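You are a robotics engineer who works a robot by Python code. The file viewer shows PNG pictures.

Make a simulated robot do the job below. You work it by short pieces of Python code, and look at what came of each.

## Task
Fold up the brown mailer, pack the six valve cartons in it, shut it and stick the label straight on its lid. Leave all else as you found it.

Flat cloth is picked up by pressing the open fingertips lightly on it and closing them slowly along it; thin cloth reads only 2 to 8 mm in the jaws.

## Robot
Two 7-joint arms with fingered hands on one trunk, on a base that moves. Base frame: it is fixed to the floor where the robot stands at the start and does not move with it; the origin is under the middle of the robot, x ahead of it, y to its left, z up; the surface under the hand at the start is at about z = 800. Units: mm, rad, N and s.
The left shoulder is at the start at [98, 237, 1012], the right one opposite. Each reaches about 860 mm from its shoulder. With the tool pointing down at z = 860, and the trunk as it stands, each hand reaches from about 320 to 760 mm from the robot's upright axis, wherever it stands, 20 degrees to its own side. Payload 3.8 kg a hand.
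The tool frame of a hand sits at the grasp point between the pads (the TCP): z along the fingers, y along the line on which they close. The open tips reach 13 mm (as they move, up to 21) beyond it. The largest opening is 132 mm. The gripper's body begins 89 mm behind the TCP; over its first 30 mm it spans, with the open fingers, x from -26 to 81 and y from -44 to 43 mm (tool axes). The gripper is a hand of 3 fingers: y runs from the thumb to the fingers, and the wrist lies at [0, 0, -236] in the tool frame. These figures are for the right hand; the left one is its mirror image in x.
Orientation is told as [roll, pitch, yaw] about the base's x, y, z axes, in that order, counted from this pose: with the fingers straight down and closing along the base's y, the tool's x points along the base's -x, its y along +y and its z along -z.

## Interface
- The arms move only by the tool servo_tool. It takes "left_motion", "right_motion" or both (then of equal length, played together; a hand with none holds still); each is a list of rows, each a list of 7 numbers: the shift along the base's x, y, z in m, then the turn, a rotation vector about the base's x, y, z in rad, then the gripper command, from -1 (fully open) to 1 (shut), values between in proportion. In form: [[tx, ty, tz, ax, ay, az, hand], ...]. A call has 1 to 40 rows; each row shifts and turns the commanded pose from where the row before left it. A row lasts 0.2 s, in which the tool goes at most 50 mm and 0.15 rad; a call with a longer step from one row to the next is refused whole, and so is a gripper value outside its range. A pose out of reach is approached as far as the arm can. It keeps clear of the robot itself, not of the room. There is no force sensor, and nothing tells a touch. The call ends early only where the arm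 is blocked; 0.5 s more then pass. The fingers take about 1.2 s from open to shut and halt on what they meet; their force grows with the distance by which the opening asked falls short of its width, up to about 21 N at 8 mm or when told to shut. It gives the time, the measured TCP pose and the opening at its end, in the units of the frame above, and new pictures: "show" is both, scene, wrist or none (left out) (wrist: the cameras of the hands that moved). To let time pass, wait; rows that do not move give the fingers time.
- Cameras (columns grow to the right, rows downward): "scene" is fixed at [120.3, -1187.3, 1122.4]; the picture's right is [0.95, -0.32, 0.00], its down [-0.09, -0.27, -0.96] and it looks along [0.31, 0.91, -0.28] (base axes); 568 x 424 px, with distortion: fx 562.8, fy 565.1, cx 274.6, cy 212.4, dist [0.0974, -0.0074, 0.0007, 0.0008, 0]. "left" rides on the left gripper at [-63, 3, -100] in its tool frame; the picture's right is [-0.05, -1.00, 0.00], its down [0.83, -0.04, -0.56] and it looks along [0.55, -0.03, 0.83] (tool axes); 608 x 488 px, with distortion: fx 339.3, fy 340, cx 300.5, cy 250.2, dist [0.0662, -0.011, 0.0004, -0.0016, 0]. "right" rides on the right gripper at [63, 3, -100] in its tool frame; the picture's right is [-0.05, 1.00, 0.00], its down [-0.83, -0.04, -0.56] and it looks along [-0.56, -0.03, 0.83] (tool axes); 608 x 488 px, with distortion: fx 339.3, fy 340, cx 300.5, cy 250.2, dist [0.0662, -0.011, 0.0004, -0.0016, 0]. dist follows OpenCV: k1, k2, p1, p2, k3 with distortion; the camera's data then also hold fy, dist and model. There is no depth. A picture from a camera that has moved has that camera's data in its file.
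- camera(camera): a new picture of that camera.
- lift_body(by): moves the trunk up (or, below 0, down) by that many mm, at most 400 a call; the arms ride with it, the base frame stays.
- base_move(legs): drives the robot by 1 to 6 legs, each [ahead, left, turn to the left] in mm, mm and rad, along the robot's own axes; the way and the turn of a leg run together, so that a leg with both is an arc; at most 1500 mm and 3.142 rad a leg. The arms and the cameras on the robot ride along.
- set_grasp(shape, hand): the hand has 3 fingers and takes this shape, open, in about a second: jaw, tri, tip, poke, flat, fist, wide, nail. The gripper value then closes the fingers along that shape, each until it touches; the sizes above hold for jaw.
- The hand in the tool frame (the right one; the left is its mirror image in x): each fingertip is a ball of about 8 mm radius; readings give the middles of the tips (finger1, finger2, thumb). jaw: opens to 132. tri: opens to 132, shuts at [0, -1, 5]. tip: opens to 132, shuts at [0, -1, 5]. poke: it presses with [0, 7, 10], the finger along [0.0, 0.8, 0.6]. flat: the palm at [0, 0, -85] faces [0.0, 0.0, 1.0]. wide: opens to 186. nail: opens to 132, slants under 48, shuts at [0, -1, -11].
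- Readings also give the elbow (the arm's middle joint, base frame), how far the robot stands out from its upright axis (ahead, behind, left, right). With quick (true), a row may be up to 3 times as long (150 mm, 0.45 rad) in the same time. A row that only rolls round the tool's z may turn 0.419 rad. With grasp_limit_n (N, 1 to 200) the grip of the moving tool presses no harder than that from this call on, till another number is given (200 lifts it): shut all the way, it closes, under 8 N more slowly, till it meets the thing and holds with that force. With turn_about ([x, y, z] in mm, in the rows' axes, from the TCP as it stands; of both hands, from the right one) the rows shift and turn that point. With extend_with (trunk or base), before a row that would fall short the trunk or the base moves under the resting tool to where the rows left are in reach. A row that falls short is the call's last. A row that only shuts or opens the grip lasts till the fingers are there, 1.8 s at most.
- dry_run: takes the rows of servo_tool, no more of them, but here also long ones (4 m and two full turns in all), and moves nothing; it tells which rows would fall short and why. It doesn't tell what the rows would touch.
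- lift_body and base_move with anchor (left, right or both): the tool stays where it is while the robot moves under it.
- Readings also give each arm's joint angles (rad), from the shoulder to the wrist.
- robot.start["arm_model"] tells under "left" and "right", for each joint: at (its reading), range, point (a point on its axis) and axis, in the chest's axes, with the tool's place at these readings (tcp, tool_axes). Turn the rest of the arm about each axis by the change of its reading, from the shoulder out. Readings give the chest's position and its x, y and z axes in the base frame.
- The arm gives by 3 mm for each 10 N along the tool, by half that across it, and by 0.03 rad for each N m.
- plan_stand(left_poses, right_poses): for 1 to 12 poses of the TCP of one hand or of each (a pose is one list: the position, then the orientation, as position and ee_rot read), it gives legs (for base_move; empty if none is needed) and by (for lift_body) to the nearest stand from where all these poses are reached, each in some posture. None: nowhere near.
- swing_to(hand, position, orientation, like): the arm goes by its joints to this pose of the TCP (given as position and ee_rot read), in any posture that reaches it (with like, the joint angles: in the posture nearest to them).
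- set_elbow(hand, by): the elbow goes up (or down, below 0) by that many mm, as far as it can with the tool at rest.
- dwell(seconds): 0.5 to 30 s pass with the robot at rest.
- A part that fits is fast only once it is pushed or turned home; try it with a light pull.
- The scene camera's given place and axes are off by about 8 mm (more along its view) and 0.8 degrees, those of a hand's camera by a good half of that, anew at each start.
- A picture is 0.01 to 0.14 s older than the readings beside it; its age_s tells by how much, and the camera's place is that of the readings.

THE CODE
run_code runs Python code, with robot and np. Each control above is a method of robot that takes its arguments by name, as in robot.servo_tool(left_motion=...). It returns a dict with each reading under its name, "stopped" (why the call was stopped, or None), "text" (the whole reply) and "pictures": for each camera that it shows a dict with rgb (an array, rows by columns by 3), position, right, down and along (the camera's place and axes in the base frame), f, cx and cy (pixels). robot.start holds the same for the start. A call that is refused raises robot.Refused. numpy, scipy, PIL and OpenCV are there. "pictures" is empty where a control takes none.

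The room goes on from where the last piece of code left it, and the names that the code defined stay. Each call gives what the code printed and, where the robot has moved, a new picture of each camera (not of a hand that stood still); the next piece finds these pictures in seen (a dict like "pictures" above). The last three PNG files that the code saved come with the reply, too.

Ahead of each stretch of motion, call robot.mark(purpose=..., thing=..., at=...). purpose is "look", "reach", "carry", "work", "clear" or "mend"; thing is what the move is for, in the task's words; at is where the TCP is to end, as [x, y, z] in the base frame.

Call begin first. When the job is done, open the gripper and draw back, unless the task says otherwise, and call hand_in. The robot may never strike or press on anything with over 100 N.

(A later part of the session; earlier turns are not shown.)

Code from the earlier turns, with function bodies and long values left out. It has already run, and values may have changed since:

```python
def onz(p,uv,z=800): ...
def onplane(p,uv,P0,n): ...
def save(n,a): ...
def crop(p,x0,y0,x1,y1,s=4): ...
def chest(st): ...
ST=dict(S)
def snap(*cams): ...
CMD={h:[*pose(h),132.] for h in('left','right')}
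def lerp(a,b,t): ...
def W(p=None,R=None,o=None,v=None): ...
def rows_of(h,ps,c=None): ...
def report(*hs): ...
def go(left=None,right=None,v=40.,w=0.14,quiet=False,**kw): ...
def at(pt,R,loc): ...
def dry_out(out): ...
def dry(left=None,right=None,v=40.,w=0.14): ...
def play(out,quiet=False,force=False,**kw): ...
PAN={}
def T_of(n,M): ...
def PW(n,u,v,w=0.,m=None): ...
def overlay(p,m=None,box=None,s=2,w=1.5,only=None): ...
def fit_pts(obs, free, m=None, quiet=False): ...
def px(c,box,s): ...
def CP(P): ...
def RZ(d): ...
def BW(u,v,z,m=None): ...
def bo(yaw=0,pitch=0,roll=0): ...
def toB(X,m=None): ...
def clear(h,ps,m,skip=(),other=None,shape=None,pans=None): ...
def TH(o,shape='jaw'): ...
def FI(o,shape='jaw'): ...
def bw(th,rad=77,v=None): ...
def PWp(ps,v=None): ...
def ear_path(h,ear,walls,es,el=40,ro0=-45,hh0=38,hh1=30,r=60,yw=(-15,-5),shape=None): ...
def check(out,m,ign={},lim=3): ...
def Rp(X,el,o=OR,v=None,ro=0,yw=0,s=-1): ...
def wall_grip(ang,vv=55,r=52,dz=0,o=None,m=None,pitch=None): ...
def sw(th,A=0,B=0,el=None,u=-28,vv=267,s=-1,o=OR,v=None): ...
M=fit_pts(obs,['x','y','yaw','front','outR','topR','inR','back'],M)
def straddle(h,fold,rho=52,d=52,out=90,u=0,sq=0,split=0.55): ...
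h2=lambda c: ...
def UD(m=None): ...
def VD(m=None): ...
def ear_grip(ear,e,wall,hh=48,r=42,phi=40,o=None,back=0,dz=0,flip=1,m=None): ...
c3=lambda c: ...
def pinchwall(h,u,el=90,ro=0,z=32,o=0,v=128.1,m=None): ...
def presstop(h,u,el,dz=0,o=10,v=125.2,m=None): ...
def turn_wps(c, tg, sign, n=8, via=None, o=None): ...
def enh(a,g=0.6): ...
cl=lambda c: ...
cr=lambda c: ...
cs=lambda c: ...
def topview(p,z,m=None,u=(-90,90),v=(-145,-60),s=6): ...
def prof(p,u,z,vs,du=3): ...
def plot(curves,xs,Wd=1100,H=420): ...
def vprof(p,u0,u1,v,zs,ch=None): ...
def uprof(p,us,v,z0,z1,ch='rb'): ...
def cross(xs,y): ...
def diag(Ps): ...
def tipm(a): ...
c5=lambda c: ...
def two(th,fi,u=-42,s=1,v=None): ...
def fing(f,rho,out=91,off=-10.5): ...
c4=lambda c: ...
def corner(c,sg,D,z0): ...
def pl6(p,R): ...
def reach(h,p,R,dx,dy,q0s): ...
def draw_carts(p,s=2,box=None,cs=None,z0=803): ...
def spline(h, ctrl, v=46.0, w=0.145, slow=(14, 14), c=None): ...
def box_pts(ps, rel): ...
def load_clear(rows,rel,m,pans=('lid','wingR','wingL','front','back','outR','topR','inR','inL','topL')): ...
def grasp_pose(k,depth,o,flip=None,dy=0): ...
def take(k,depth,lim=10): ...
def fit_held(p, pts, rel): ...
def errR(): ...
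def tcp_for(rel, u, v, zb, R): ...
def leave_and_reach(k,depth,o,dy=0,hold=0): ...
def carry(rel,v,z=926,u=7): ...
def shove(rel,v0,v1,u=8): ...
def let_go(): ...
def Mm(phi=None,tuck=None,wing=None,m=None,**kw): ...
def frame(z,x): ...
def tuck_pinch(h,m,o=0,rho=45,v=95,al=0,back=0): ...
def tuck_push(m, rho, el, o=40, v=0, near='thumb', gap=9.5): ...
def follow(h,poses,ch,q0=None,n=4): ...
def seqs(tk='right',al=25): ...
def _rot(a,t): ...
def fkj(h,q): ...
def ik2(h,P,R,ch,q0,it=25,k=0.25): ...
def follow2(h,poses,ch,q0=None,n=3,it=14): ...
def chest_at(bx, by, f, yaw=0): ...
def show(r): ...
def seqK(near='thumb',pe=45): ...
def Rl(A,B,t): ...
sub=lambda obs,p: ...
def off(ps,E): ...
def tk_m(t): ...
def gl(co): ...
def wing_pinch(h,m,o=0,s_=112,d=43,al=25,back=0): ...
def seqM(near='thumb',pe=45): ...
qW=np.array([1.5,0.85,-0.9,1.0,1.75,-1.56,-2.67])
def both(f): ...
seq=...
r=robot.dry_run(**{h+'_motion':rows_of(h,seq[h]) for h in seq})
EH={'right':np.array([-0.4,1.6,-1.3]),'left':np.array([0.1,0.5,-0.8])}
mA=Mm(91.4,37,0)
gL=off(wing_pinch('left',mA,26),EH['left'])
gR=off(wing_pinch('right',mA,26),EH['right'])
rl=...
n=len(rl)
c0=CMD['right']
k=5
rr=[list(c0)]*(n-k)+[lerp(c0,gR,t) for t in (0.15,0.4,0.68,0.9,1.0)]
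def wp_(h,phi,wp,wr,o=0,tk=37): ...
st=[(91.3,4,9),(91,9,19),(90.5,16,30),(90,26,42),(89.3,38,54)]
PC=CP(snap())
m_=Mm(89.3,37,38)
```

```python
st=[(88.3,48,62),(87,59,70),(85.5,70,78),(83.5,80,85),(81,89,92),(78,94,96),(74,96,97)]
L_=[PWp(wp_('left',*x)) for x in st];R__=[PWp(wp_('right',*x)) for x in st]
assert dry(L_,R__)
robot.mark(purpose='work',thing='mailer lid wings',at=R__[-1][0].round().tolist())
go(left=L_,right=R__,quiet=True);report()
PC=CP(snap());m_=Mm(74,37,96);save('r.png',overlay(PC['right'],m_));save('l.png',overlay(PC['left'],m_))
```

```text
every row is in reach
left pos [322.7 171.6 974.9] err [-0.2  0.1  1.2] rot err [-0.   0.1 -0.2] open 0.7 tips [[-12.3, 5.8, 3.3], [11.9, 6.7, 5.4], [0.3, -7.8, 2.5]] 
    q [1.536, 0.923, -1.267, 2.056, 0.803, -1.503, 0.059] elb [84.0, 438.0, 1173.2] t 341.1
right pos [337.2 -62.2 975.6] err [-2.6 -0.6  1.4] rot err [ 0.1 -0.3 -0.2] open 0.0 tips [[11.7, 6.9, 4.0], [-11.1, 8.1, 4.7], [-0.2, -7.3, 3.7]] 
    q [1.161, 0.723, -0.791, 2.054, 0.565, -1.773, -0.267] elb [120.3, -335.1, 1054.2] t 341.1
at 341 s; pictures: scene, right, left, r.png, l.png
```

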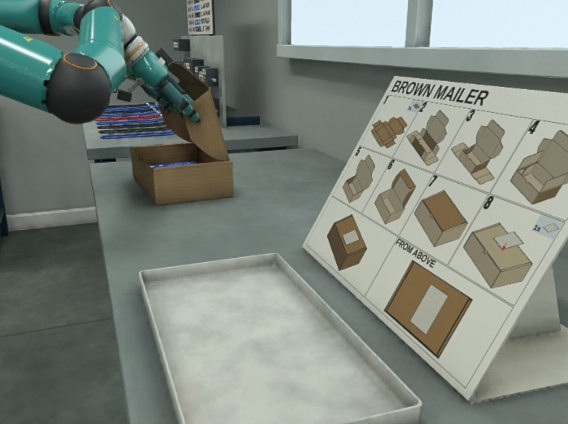

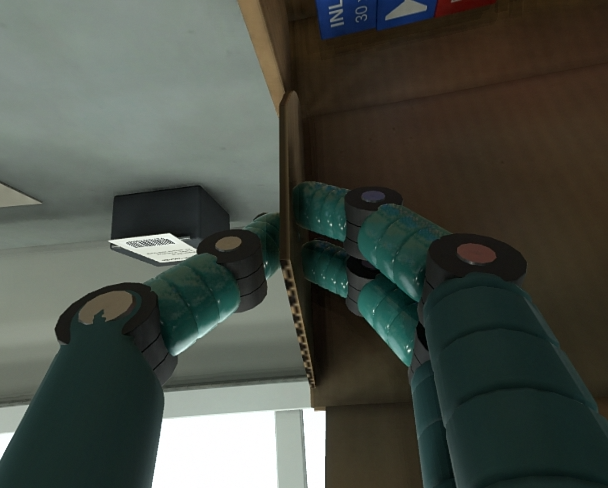

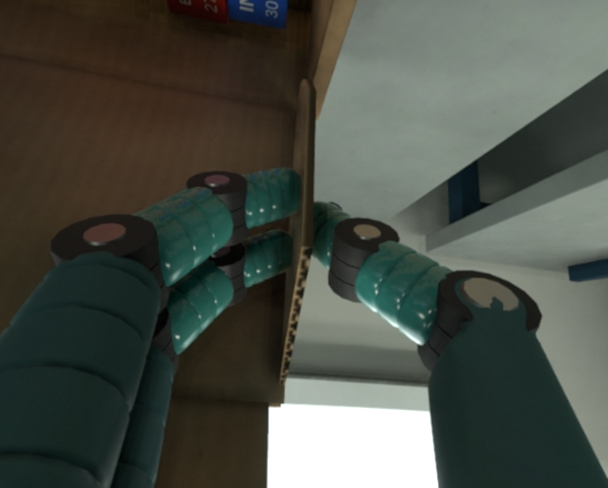

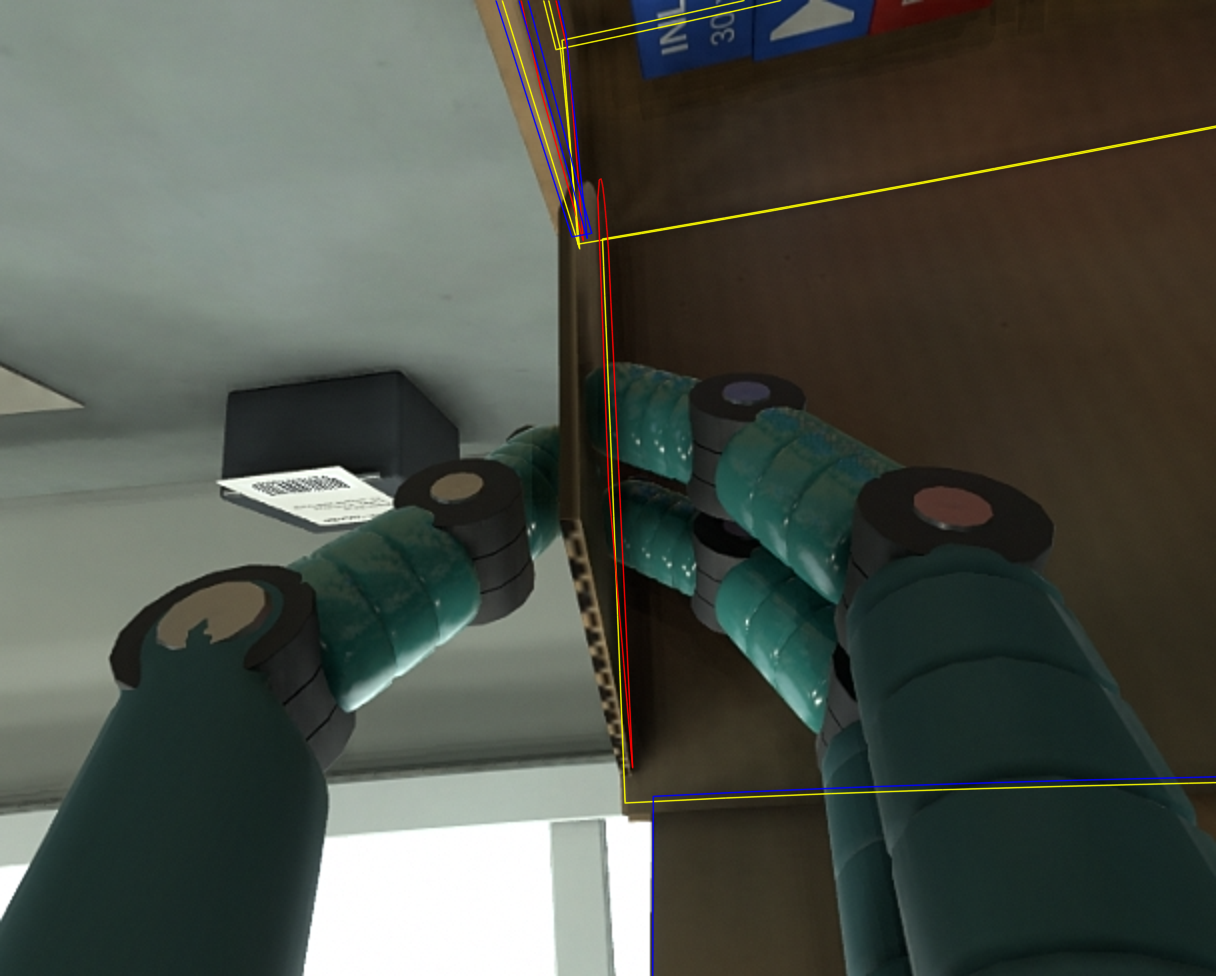

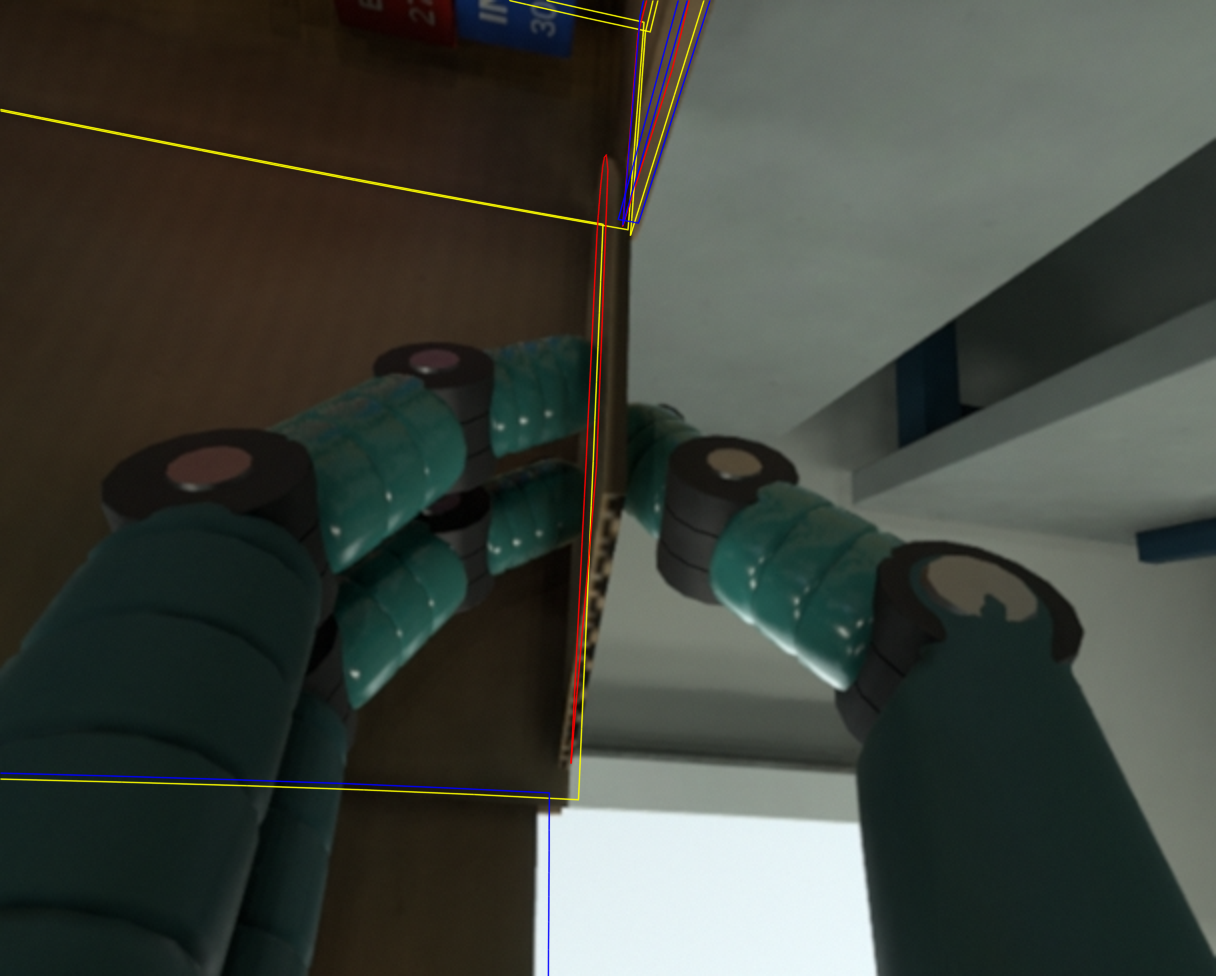

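```python
save('r.png',np.hstack([enh(crop(PC['right'],230,0,340,170,6),0.55),enh(crop(PC['left'],260,0,370,170,6),0.55)]))
for h,w_,s in(('right','wingR',-1),('left','wingL',1)):
    p_=PC[h];n_=RZ(M['yaw'])[:,1]
    # inner edge of the rim and outer edge of the wing
    if h=='right': rim=[(258.5,3),(275,75)];wg=(280.5,260.5)
    else: rim=[(334,3),(319,80)];wg=(312,247)
    print(h,[toB(onz(p_,c_,878.7)).round(1) for c_ in rim])
    R_w,t_w=T_of('lid',m_);X=onplane(p_,wg,R_w@[156.5+130,0,0]+t_w,R_w[:,0]);print('  wing corner',toB(X).round(1))
```

```text
right [array([[   4.5, -125.5,   78.7]]), array([[  41.2, -127.7,   78.7]])]
  wing corner [[  -7.5 -120.6  186.4]]
left [array([[ 11.2, 123.1,  78.7]]), array([[ 51.7, 125.7,  78.7]])]
  wing corner [[ -9.2 117.4 185.9]]
at 341 s; pictures: r.png
```

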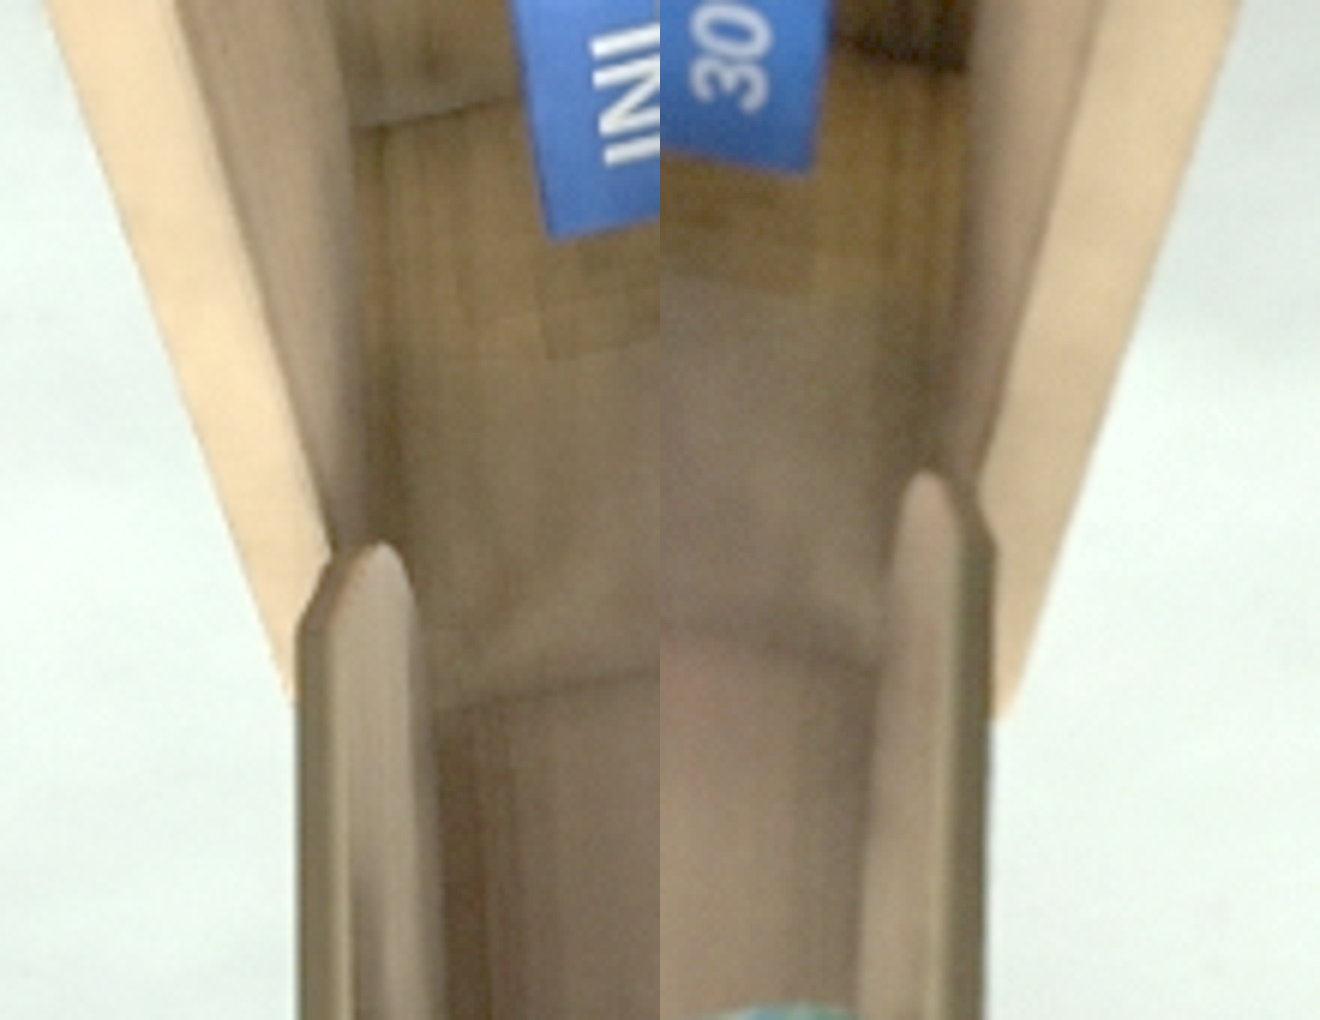

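```python
st=[(69,98,99),(63,98,99),(57,98,99),(52,97,98),(47,96,97),(42,95,96)]
L_=[PWp(wp_('left',*x)) for x in st];R__=[PWp(wp_('right',*x)) for x in st]
bk=lambda h:[PWp(wing_pinch(h,Mm(42,37,94),25,back=45))]
assert dry(L_+bk('left'),R__+bk('right'))
robot.mark(purpose='work',thing='mailer lid',at=R__[-1][0].round().tolist())
go(left=L_,right=R__,quiet=True);report()
PC=CP(snap());m_=Mm(42,37,93);save('r.png',overlay(PC['right'],m_));save('l.png',overlay(PC['left'],m_));save('s.png',overlay(PC['scene'],m_,box=(90,30,290,220),s=5))
```

```text
every row is in reach
left pos [283.8 168.9 920.9] err [ 0.7 -0.6  0. ] rot err [-0.1  0.1 -0.1] open 0.8 tips [[-12.3, 5.8, 3.3], [11.9, 6.7, 5.4], [0.3, -7.8, 2.5]] 
    q [1.316, 0.81, -1.637, 2.227, -0.183, -1.738, 0.426] elb [75.8, 428.1, 1084.9] t 342.8
right pos [298.6 -64.8 923.1] err [-1.4  0.3  1.7] rot err [-0.2 -0.1 -0.2] open 0.0 tips [[11.7, 6.9, 4.0], [-12.1, 7.5, 4.4], [-0.2, -7.3, 3.7]] 
    q [0.908, 0.759, -1.199, 2.225, -0.37, -1.618, 0.023] elb [65.4, -369.5, 988.5] t 342.8
at 343 s; pictures: scene, right, left, r.png, l.png, s.png
```

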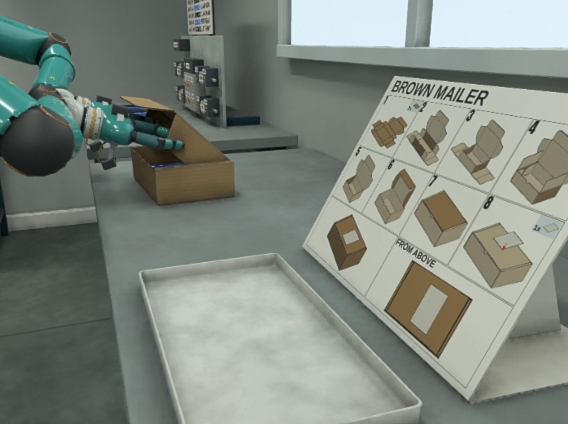

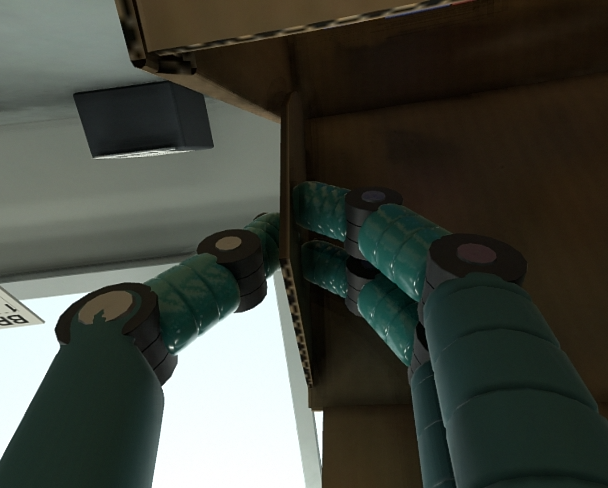

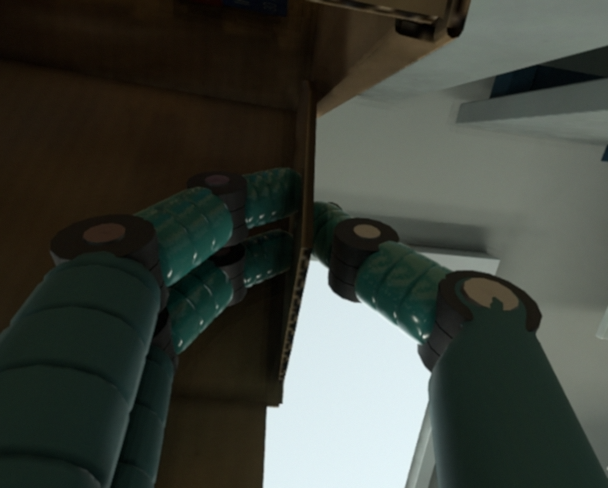

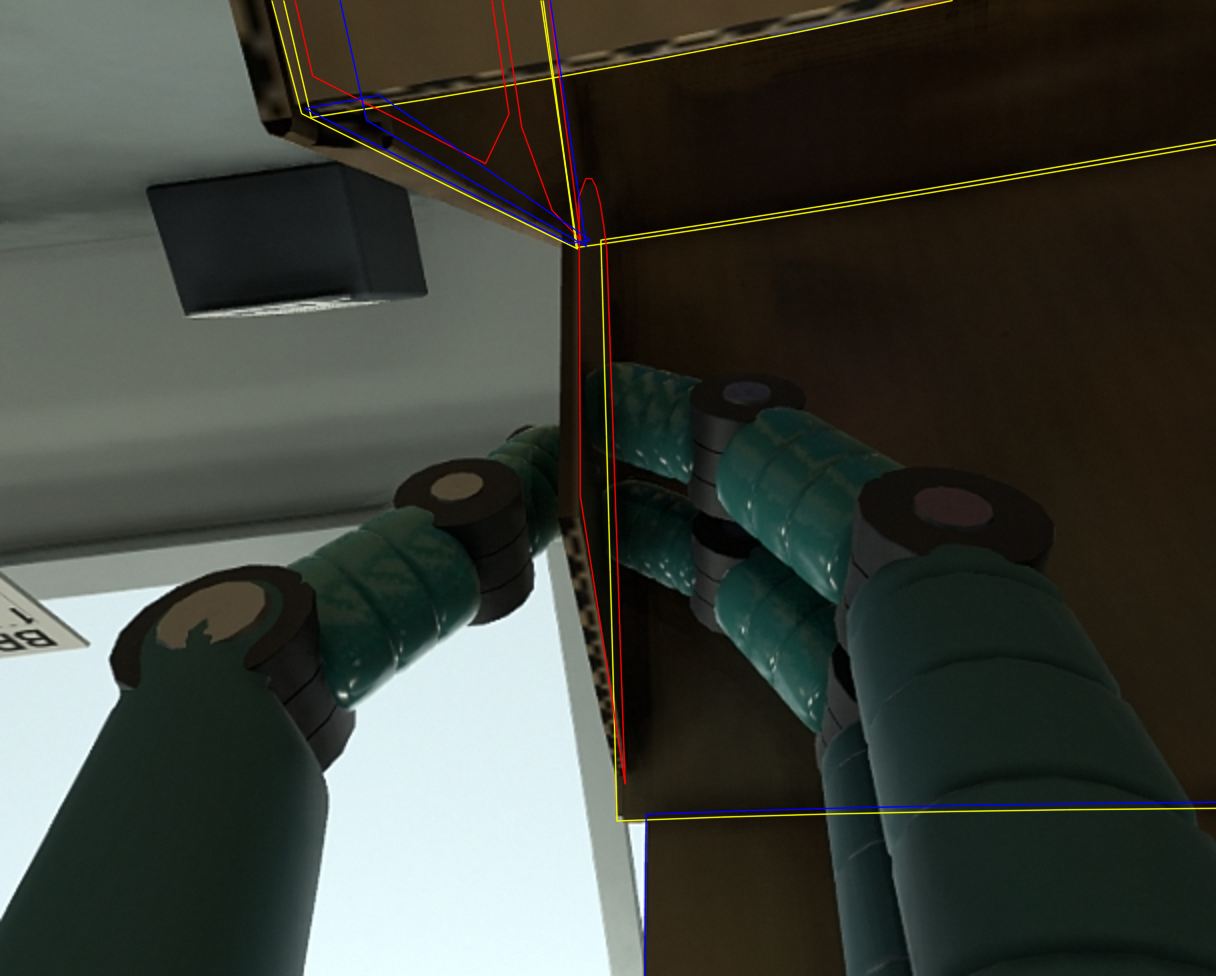

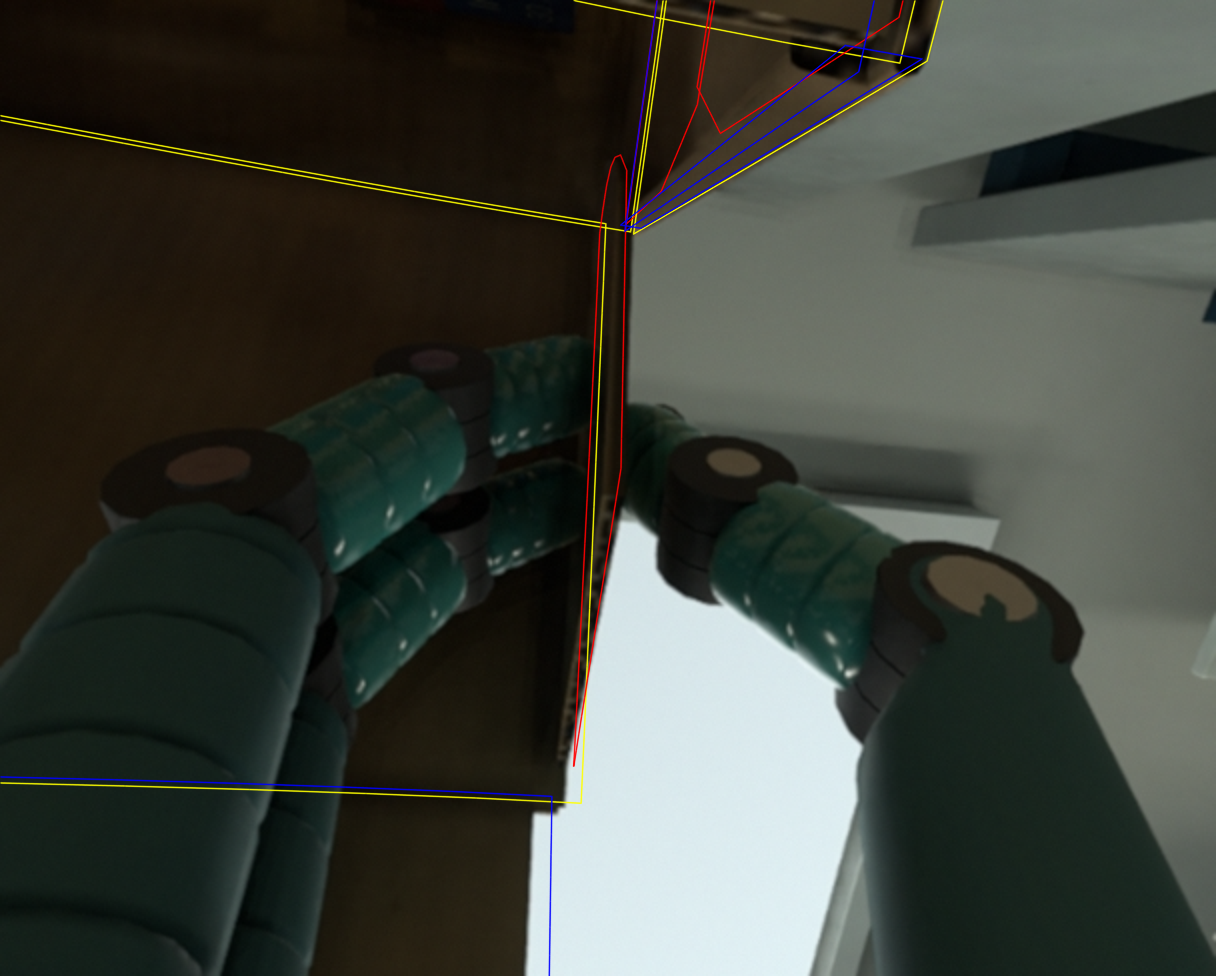

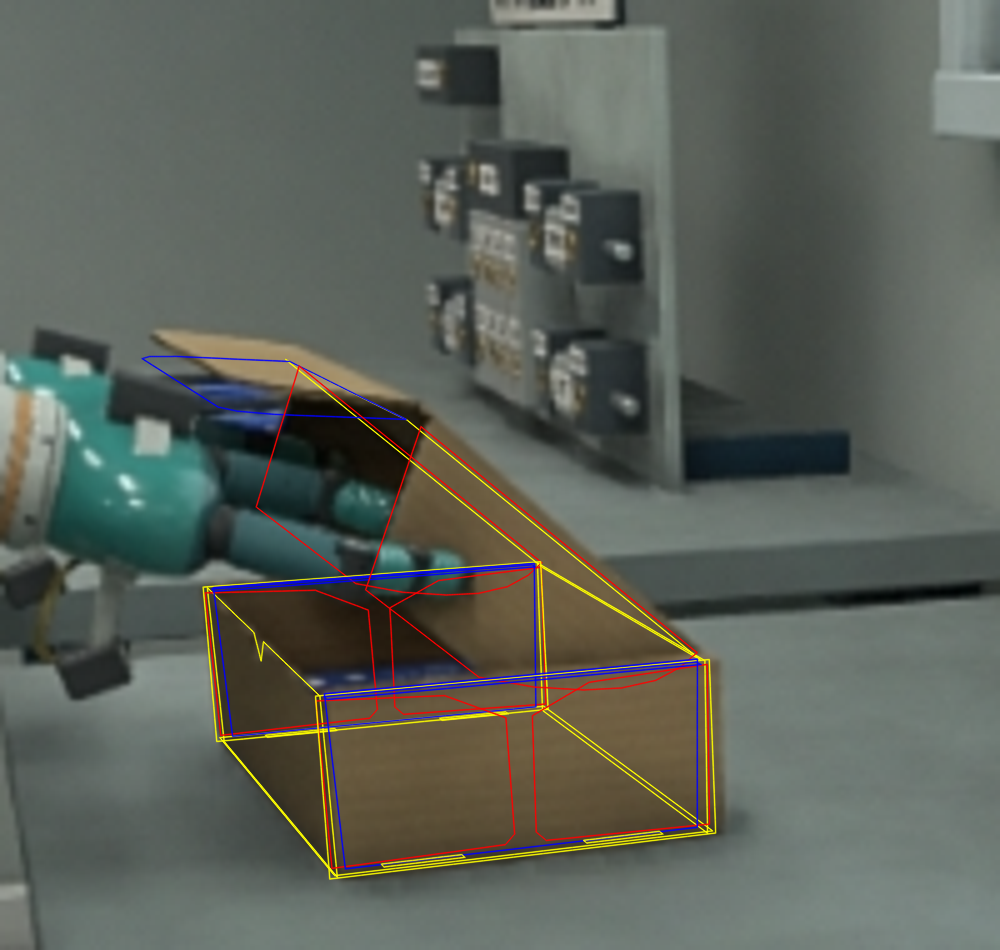

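```python
sc_=PC['scene'];bs=np.array([90,30])
obs=[(sc_,'outR',(83,-130.2,-1.5),px((726,830),bs,5)),(sc_,'outR',(83,-207.8,-1.5),px((718,657),bs,5)),(sc_,'outR',(-83,-130.2,-1.5),px((340,878),bs,5)),
 (sc_,'lid',(316.3,-120.8,-1.5),px((424,402),bs,5)),(sc_,'lid',(316.3,120.8,-1.5),px((305,343),bs,5)),(sc_,'tuck',(381,108,-1.5),px((160,330),bs,5))]
m1=fit_pts(obs,['x','lid','tuck'],Mm(43,37,93))
print(180-m1['back']-m1['lid'])
save('s.png',np.hstack([overlay(sc_,m1,box=(110,85,250,215),s=6),enh(crop(sc_,110,85,250,215,6),0.7)]))
```

```text
{'x': 323.7, 'lid': 47.1, 'tuck': 34.9} res [-0.3  1.2 -0.   0.1 -0.3  0.8  0.6  0.2 -0.5  0.5  0.7  0.1]
43.87732260509447
at 343 s; pictures: s.png
```

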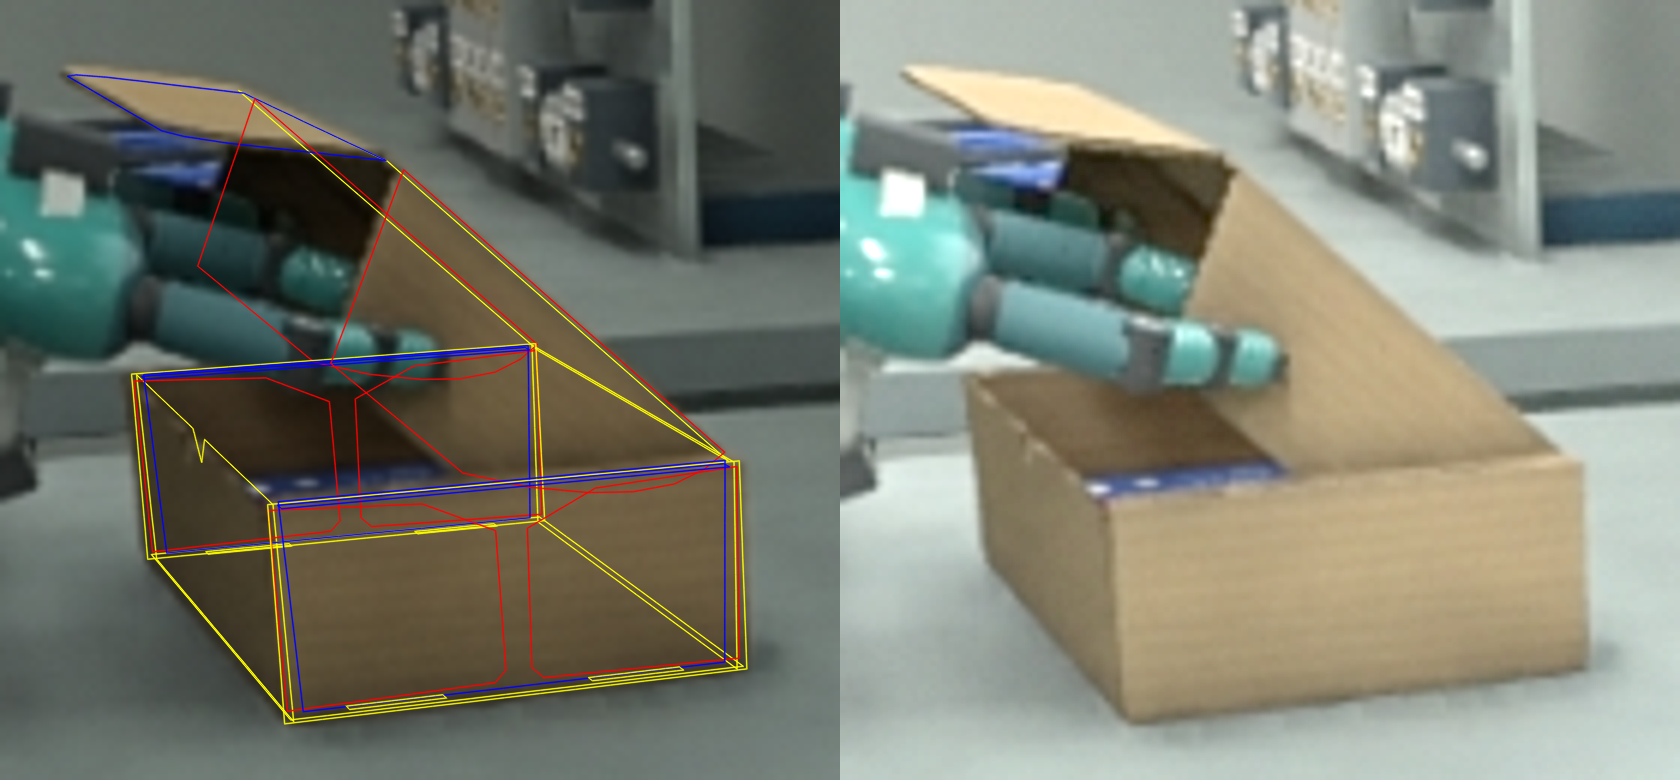

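```python
M.update(m1);M['wingL']=M['wingR']=90
def strad(m,rho,sig,gF=9.5,gT=9.5,v=0):
    T=PW('tuck',316.3+rho,v,-gT,m);F=PW('lid',316.3-sig,v,-gF,m);d=F-T;L=np.linalg.norm(d);o=L-17.3
    el=90-np.degrees(np.arctan2(d[2],d@UD()));R=bo(-90,-(90-el));return [at((T+F)/2,R,(TH(o)+FI(o))/2),R,o]
KEY=[(44,37,50,12,22),(43,50,48,16,19),(41.5,65,46,20,16),(39.5,80,44,24,12),(37,95,42,27,9.5),(34,107,40,29,9),(29,108,39,30,9),(24,108,38,30,9),(19,106,36,30,9)]
for k in KEY:
    m_=Mm(k[0],k[1]);ps=strad(m_,*k[2:]);print(k,toB(ps[0]).round(),'el',round(np.degrees(np.arcsin(-ps[1][2,2]))),'o',round(ps[2]),clear('right',ps,m_)[:3],'tip',toB(PW('tuck',386,0,-1.5,m_)).round())
p,R=CMD['right'][:2]
hov=strad(Mm(44,35),50,12,40,28)
a0=[p,R,24];a1=[p-UD()*47+[0,0,2]-VD()*3,R,24]
ctrl=[[a1[0]-UD()*8,R,24],[a1[0]-VD()*85+UD()*0+[0,0,10],Rl(R,hov[1],0.12),26],[BW(-62,-205,1020),Rl(R,hov[1],0.5),34],[BW(-65,-120,1050),Rl(R,hov[1],0.8),42],hov]
rows=spline('right',ctrl,slow=(16,16),c=a0);print(len(rows))
print([clear('right',x,M,other=CMD['left'])[0] for x in rows])
print(dry_out({'right':rows+[strad(Mm(k[0],k[1]),*k[2:]) for k in KEY]}))
print(show(follow2('right',rows,chest(ST),n=1)))
```

```text
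(44, 37, 50, 12, 22) [-44.  -0. 204.] el 84 o 56 [('tuck', (0.2, 'thtip')), ('lid', (11.8, 'f1tip')), ('wingL', (101.1, 'f1tip'))] tip [-101.   -0.  198.]
(43, 50, 48, 16, 19) [-46.  -0. 194.] el 90 o 56 [('tuck', (0.2, 'thtip')), ('lid', (8.8, 'f1tip')), ('wingL', (100.6, 'f1tip'))] tip [-104.   -0.  179.]
(41.5, 65, 46, 20, 16) [-48.   0. 182.] el 83 o 55 [('tuck', (0.2, 'thtip')), ('lid', (5.9, 'f1tip')), ('front', (87.5, 'thtip'))] tip [-102.   -0.  156.]
(39.5, 80, 44, 24, 12) [-48.   0. 169.] el 77 o 50 [('tuck', (0.1, 'thtip')), ('lid', (1.9, 'f1tip')), ('front', (71.7, 'thtip'))] tip [-95.   0. 135.]
(37, 95, 42, 27, 9.5) [-48.  -0. 158.] el 69 o 44 [('lid', (-0.6, 'f1tip')), ('tuck', (0.1, 'thtip')), ('front', (57.5, 'thtip'))] tip [-83.   0. 115.]
(34, 107, 40, 29, 9) [-48.   0. 148.] el 62 o 39 [('lid', (-1.0, 'f1tip')), ('tuck', (0.1, 'thtip')), ('front', (46.8, 'thtip'))] tip [-72.   0. 100.]
(29, 108, 39, 30, 9) [-52.  -0. 137.] el 58 o 39 [('lid', (-1.0, 'f1tip')), ('tuck', (0.0, 'thtip')), ('front', (33.8, 'thtip'))] tip [-72.  -0.  86.]
(24, 108, 38, 30, 9) [-57.   0. 125.] el 54 o 38 [('lid', (-1.0, 'f1tip')), ('tuck', (0.0, 'thtip')), ('front', (21.3, 'thtip'))] tip [-72.  -0.  73.]
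(19, 106, 36, 30, 9) [-61.   0. 114.] el 51 o 37 [('lid', (-1.1, 'f1tip')), ('tuck', (0.0, 'thtip')), ('front', (10.5, 'thtip'))] tip [-74.   0.  59.]
17
[('wingR', (8.1, 'f2tip')), ('wingR', (8.9, 'f2tip')), ('tuck', (27.7, 'f21')), ('tuck', (25.2, 'f21')), ('tuck', (23.6, 'f11')), ('tuck', (21.0, 'f11')), ('tuck', (29.7, 'f11')), ('tuck', (39.2, 'f11')), ('lid', (42.8, 'f12')), ('lid', (42.0, 'f1tip')), ('lid', (38.2, 'f1tip')), ('tuck', (35.0, 'f1tip')), ('tuck', (31.9, 'thtip')), ('tuck', (27.4, 'thtip')), ('tuck', (24.4, 'thtip')), ('tuck', (21.3, 'thtip')), ('tuck', (19.0, 'thtip'))]
every row is in reach
0/0.2j4 0/0.1j4 0/0.1j4 0/0.1j4 0/0.1j4 0/0.1j4 0/0.1j6 6/0.0j2 65/0.0j2 124/0.0j2 177/0.0j2 223/0.0j2 256/0.0j2 63/0.0j2 43/0.0j2 22/0.0j2 20/0.0j2
at 343 s; pictures: scene
```

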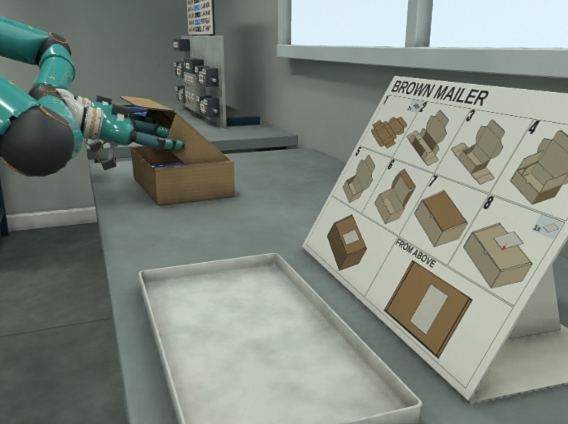

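```python
hov=tuck_push(Mm(44,35),50,80,o=47,gap=26)
ctrl=[[a1[0]-UD()*8,R,24],[a1[0]-VD()*85+[0,0,10],Rl(R,hov[1],0.12),26],[BW(-62,-205,1020),Rl(R,hov[1],0.5),34],[BW(-65,-120,1050),Rl(R,hov[1],0.8),42],hov]
rows=spline('right',ctrl,slow=(16,16),c=a0)
check({'right':rows},M,lim=5);assert dry_out({'right':rows}).startswith('every')
robot.mark(purpose='clear',thing='mailer lid wing',at=a1[0].round().tolist())
go(right=[W(o=24)],quiet=True)
robot.mark(purpose='reach',thing='mailer tuck flap',at=hov[0].round().tolist())
play({'right':rows},quiet=True);report()
PC=CP(snap());save('r.png',overlay(PC['right'],M));save('l.png',overlay(PC['left'],M));save('s.png',overlay(PC['scene'],M,box=(90,30,290,220),s=5))
```

```text
clearance [(7.7, 'right', 0, 'wingR', 'f2tip'), (11.1, 'right', 1, 'wingR', 'f2tip'), (16.5, 'right', 14, 'tuck', 'thtip')]
left pos [284.1 168.8 920.7] err [ 1.  -0.7 -0.2] rot err [ 0.1  0.1 -0.1] open 0.7 tips [[-12.1, 5.3, 4.7], [11.9, 6.7, 5.4], [0.3, -7.8, 2.5]] 
    q [1.333, 0.808, -1.651, 2.227, -0.171, -1.742, 0.438] elb [78.4, 422.6, 1087.9] t 347.6
right pos [ 273.6   52.3 1030.7] err [-3.8  0.3 -0.4] rot err [-0.4  0.5 -0.3] open 45.2 tips [[11.8, 31.5, 6.5], [-12.3, 31.5, 6.4], [0.3, -32.4, 3.2]] 
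    q [1.759, 0.595, -1.107, 1.599, 1.473, -1.719, 1.358] elb [171.3, -236.1, 1212.8] t 347.6
at 348 s; pictures: scene, right, r.png, l.png, s.png
```

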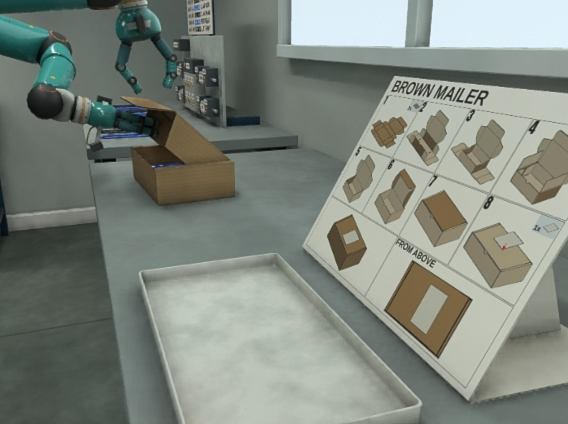

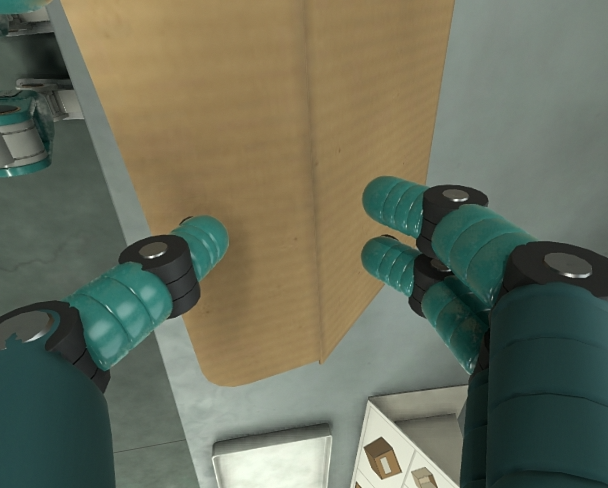

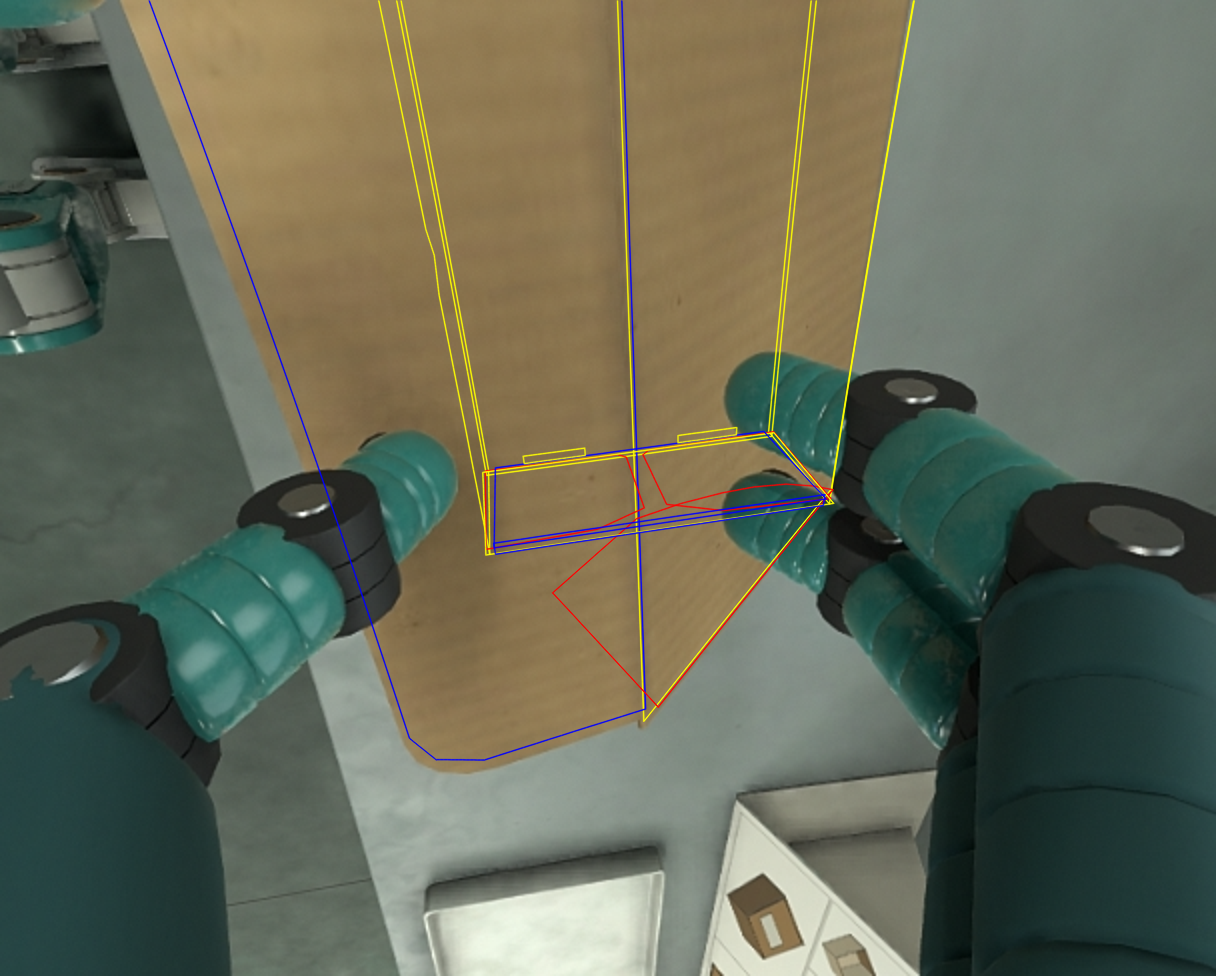

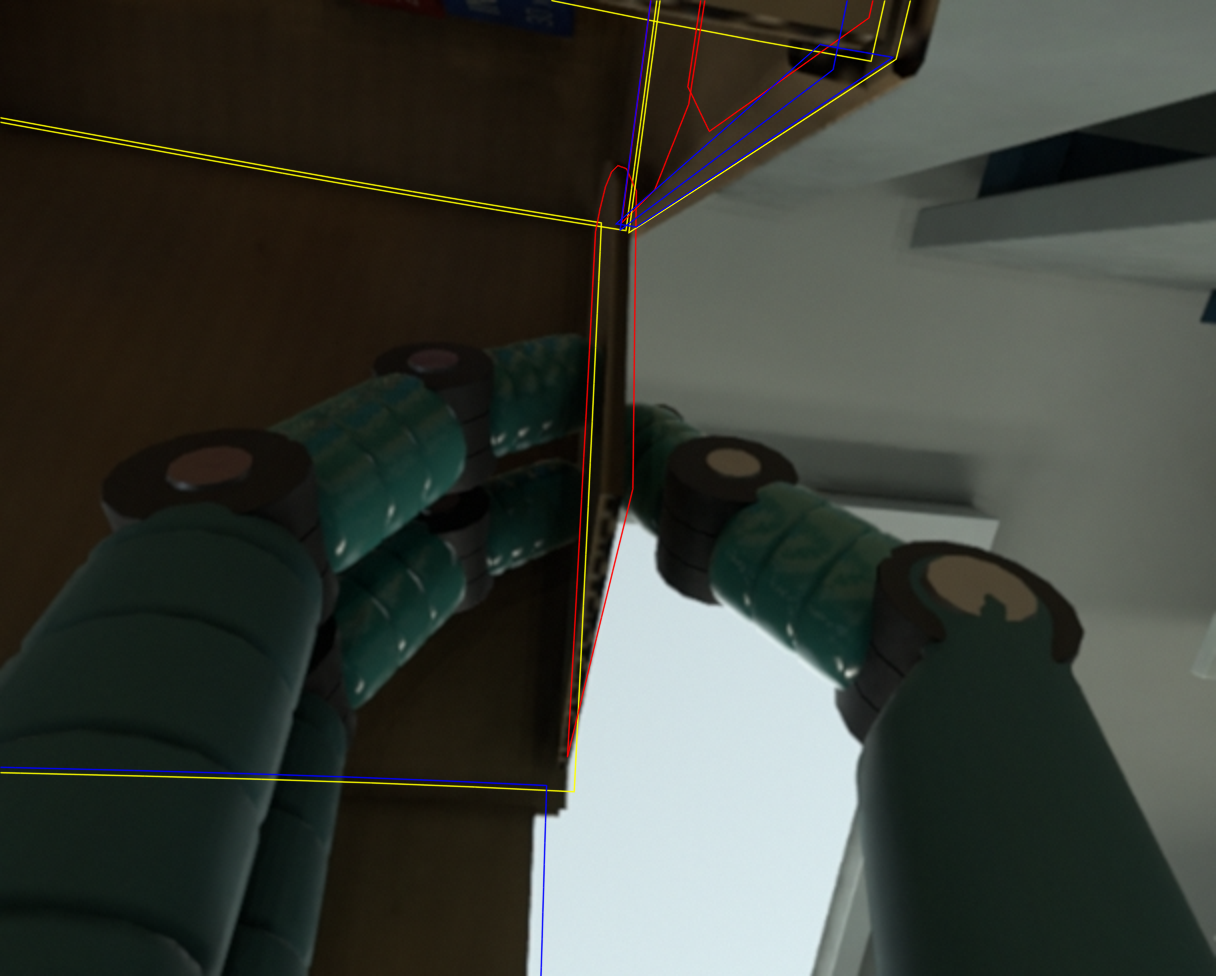

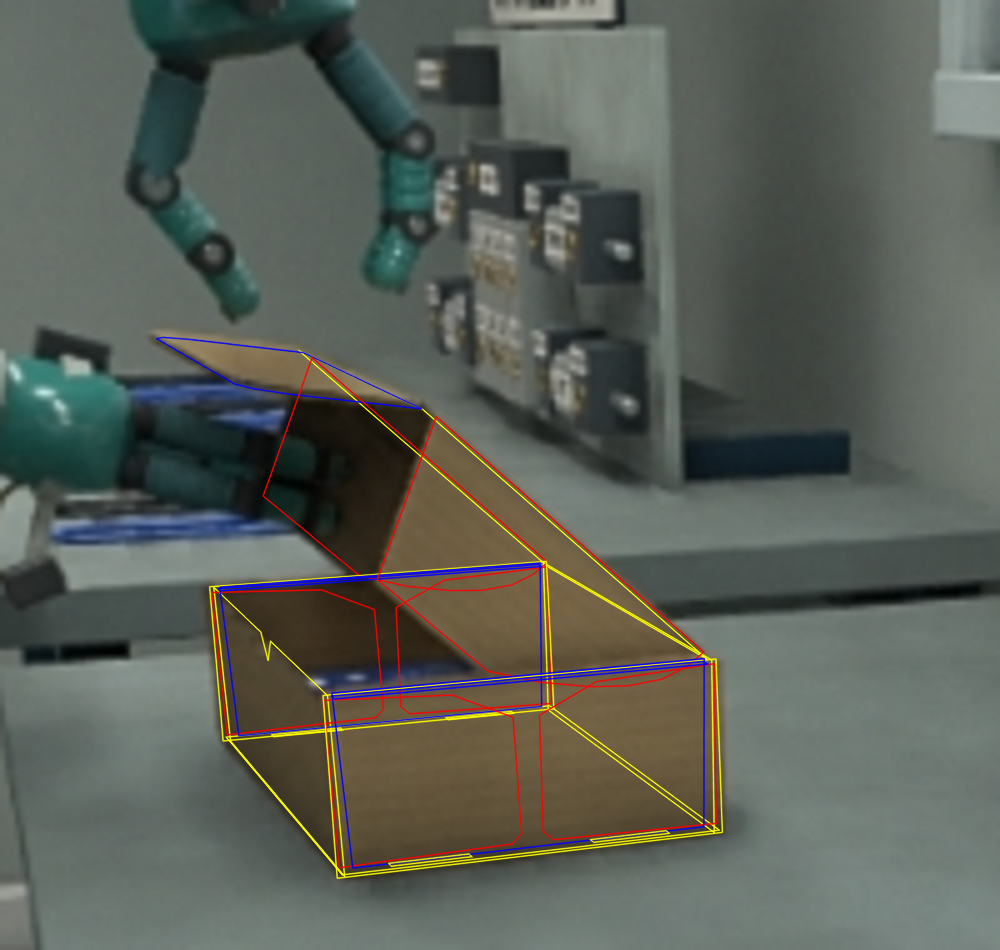

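```python
for o in(90,110,128):
    for pt in(-10,-20,-28):
        R=bo(90,pt);ps=[at(BW(93.3,15,856),R,FI(o)),R,o]
        q,e,mg,j,el=ik2('left',ps[0],ps[1],chest(ST),qW,it=40)
        print(o,pt,toB(ps[0]).round(),clear('left',ps,M,pans=['back','lid'])[:2],round(e),round(mg,2),j,q.round(2))
```

```text
90 -10 [145.  15.  70.] [('back', (-8.9, 'f22')), ('lid', (-8.6, 'f22'))] 17 0.2 4 [ 1.71  0.09 -1.34  0.24  1.49 -1.25 -2.64]
90 -20 [142.  15.  79.] [('lid', (-9.9, 'f11')), ('back', (-8.8, 'f22'))] 0 0.69 4 [ 1.68  0.3  -1.4   0.73  1.33 -1.17 -2.3 ]
90 -28 [138.  15.  85.] [('lid', (-11.2, 'f11')), ('back', (-10.0, 'f22'))] 1 0.81 2 [ 1.65  0.41 -1.43  1.02  1.14 -1.12 -2.06]
110 -10 [155.  15.  72.] [('back', (-4.6, 'f22')), ('lid', (-4.6, 'f22'))] 26 0.21 4 [ 1.71  0.11 -1.37  0.24  1.52 -1.23 -2.65]
110 -20 [151.  15.  82.] [('back', (-8.3, 'f22')), ('lid', (-8.2, 'f22'))] 1 0.58 4 [ 1.69  0.26 -1.38  0.62  1.35 -1.16 -2.37]
110 -28 [147.  15.  90.] [('lid', (-10.1, 'f11')), ('back', (-10.0, 'f22'))] 1 0.79 2 [ 1.66  0.39 -1.42  0.95  1.16 -1.11 -2.1 ]
128 -10 [164.  15.  73.] [('back', (-0.6, 'f12')), ('lid', (-0.6, 'f12'))] 36 0.34 4 [ 1.7   0.17 -1.39  0.37  1.52 -1.21 -2.58]
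128 -20 [160.  15.  85.] [('back', (-4.4, 'f22')), ('lid', (-4.4, 'f22'))] 0 0.45 4 [ 1.7   0.2  -1.36  0.48  1.37 -1.16 -2.45]
128 -28 [155.  15.  94.] [('back', (-7.4, 'f12')), ('lid', (-7.3, 'f12'))] 1 0.77 2 [ 1.67  0.37 -1.42  0.9   1.19 -1.1  -2.14]
at 348 s; pictures: none, as the robot has not moved
```

```python
def blockL(gap,z=850,v=15,o=128,pt=-21,m=None):
    m=m or M;R=bo(90,pt);u=100.
    for i in range(4):
        ps=[at(BW(u,v,z,m),R,FI(o)),R,o];u+=gap-clear('left',ps,m,pans=['back','lid'])[0][1][0]
    return [at(BW(u,v,z,m),R,FI(o)),R,o]
bl=blockL(7);print(toB(bl[0]).round(1),clear('left',bl,M)[:3])
p,R=CMD['left'][:2];a0=[p,R,24];a1=p-UD()*47+[0,0,2]+VD()*3
ctrl=[[a1-UD()*8,R,24],[a1+VD()*88+[0,0,8],Rl(R,bl[1],0.12),26],[BW(20,225,965),Rl(R,bl[1],0.5),60],[BW(165,130,975),Rl(R,bl[1],0.88),115],[bl[0]+[0,0,50]+UD()*10,bl[1],128],bl]
rowsL=spline('left',ctrl,slow=(16,12),c=a0);print(len(rowsL))
tch=tuck_push(Mm(44,38),50,80,o=47,gap=9.5)
print([clear('left',x,Mm(46,42),other=tch)[0] for x in rowsL])
print(dry_out({'left':rowsL}))
print(show(follow2('left',rowsL,chest(ST),n=1)))
```

```text
[171.6  15.   80.6] [('back', (7.0, 'f21')), ('lid', (7.0, 'f21')), ('table', (41.7, 'f1tip'))]
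18
[('wingL', (9.3, 'f2tip')), ('wingL', (10.3, 'f2tip')), ('wingL', (34.1, 'f22')), ('wingL', (40.5, 'f22')), ('wingL', (42.0, 'f22')), ('wingL', (42.7, 'f22')), ('wingL', (41.8, 'f21')), ('wingL', (38.8, 'f21')), ('lid', (32.1, 'f22')), ('lid', (25.8, 'f22')), ('lid', (27.4, 'f22')), ('lid', (34.0, 'f1tip')), ('lid', (37.6, 'f1tip')), ('lid', (43.1, 'f1tip')), ('lid', (37.4, 'f1tip')), ('back', (23.2, 'f1tip')), ('back', (13.1, 'f22')), ('back', (7.0, 'f21'))]
left hand would fall short: row 16, 17, 18 (row 16: the arm would meet the other arm; short by 5.0 mm and 0.017 rad; the last pose is in reach with the trunk moved by -100.0 mm; with extend_with the robot looks for a place from which the rows are in reach)
0/0.2j4 0/0.1j4 0/0.1j4 0/0.1j4 0/0.1j4 0/0.2j4 0/0.3j4 0/0.4j4 0/0.5j4 0/0.6j4 0/0.8j6 0/0.8j6 0/0.8j6 0/0.8j7 0/0.6j7 0/0.3j4 2/0.2j4 1/0.2j4
at 348 s; pictures: scene
```

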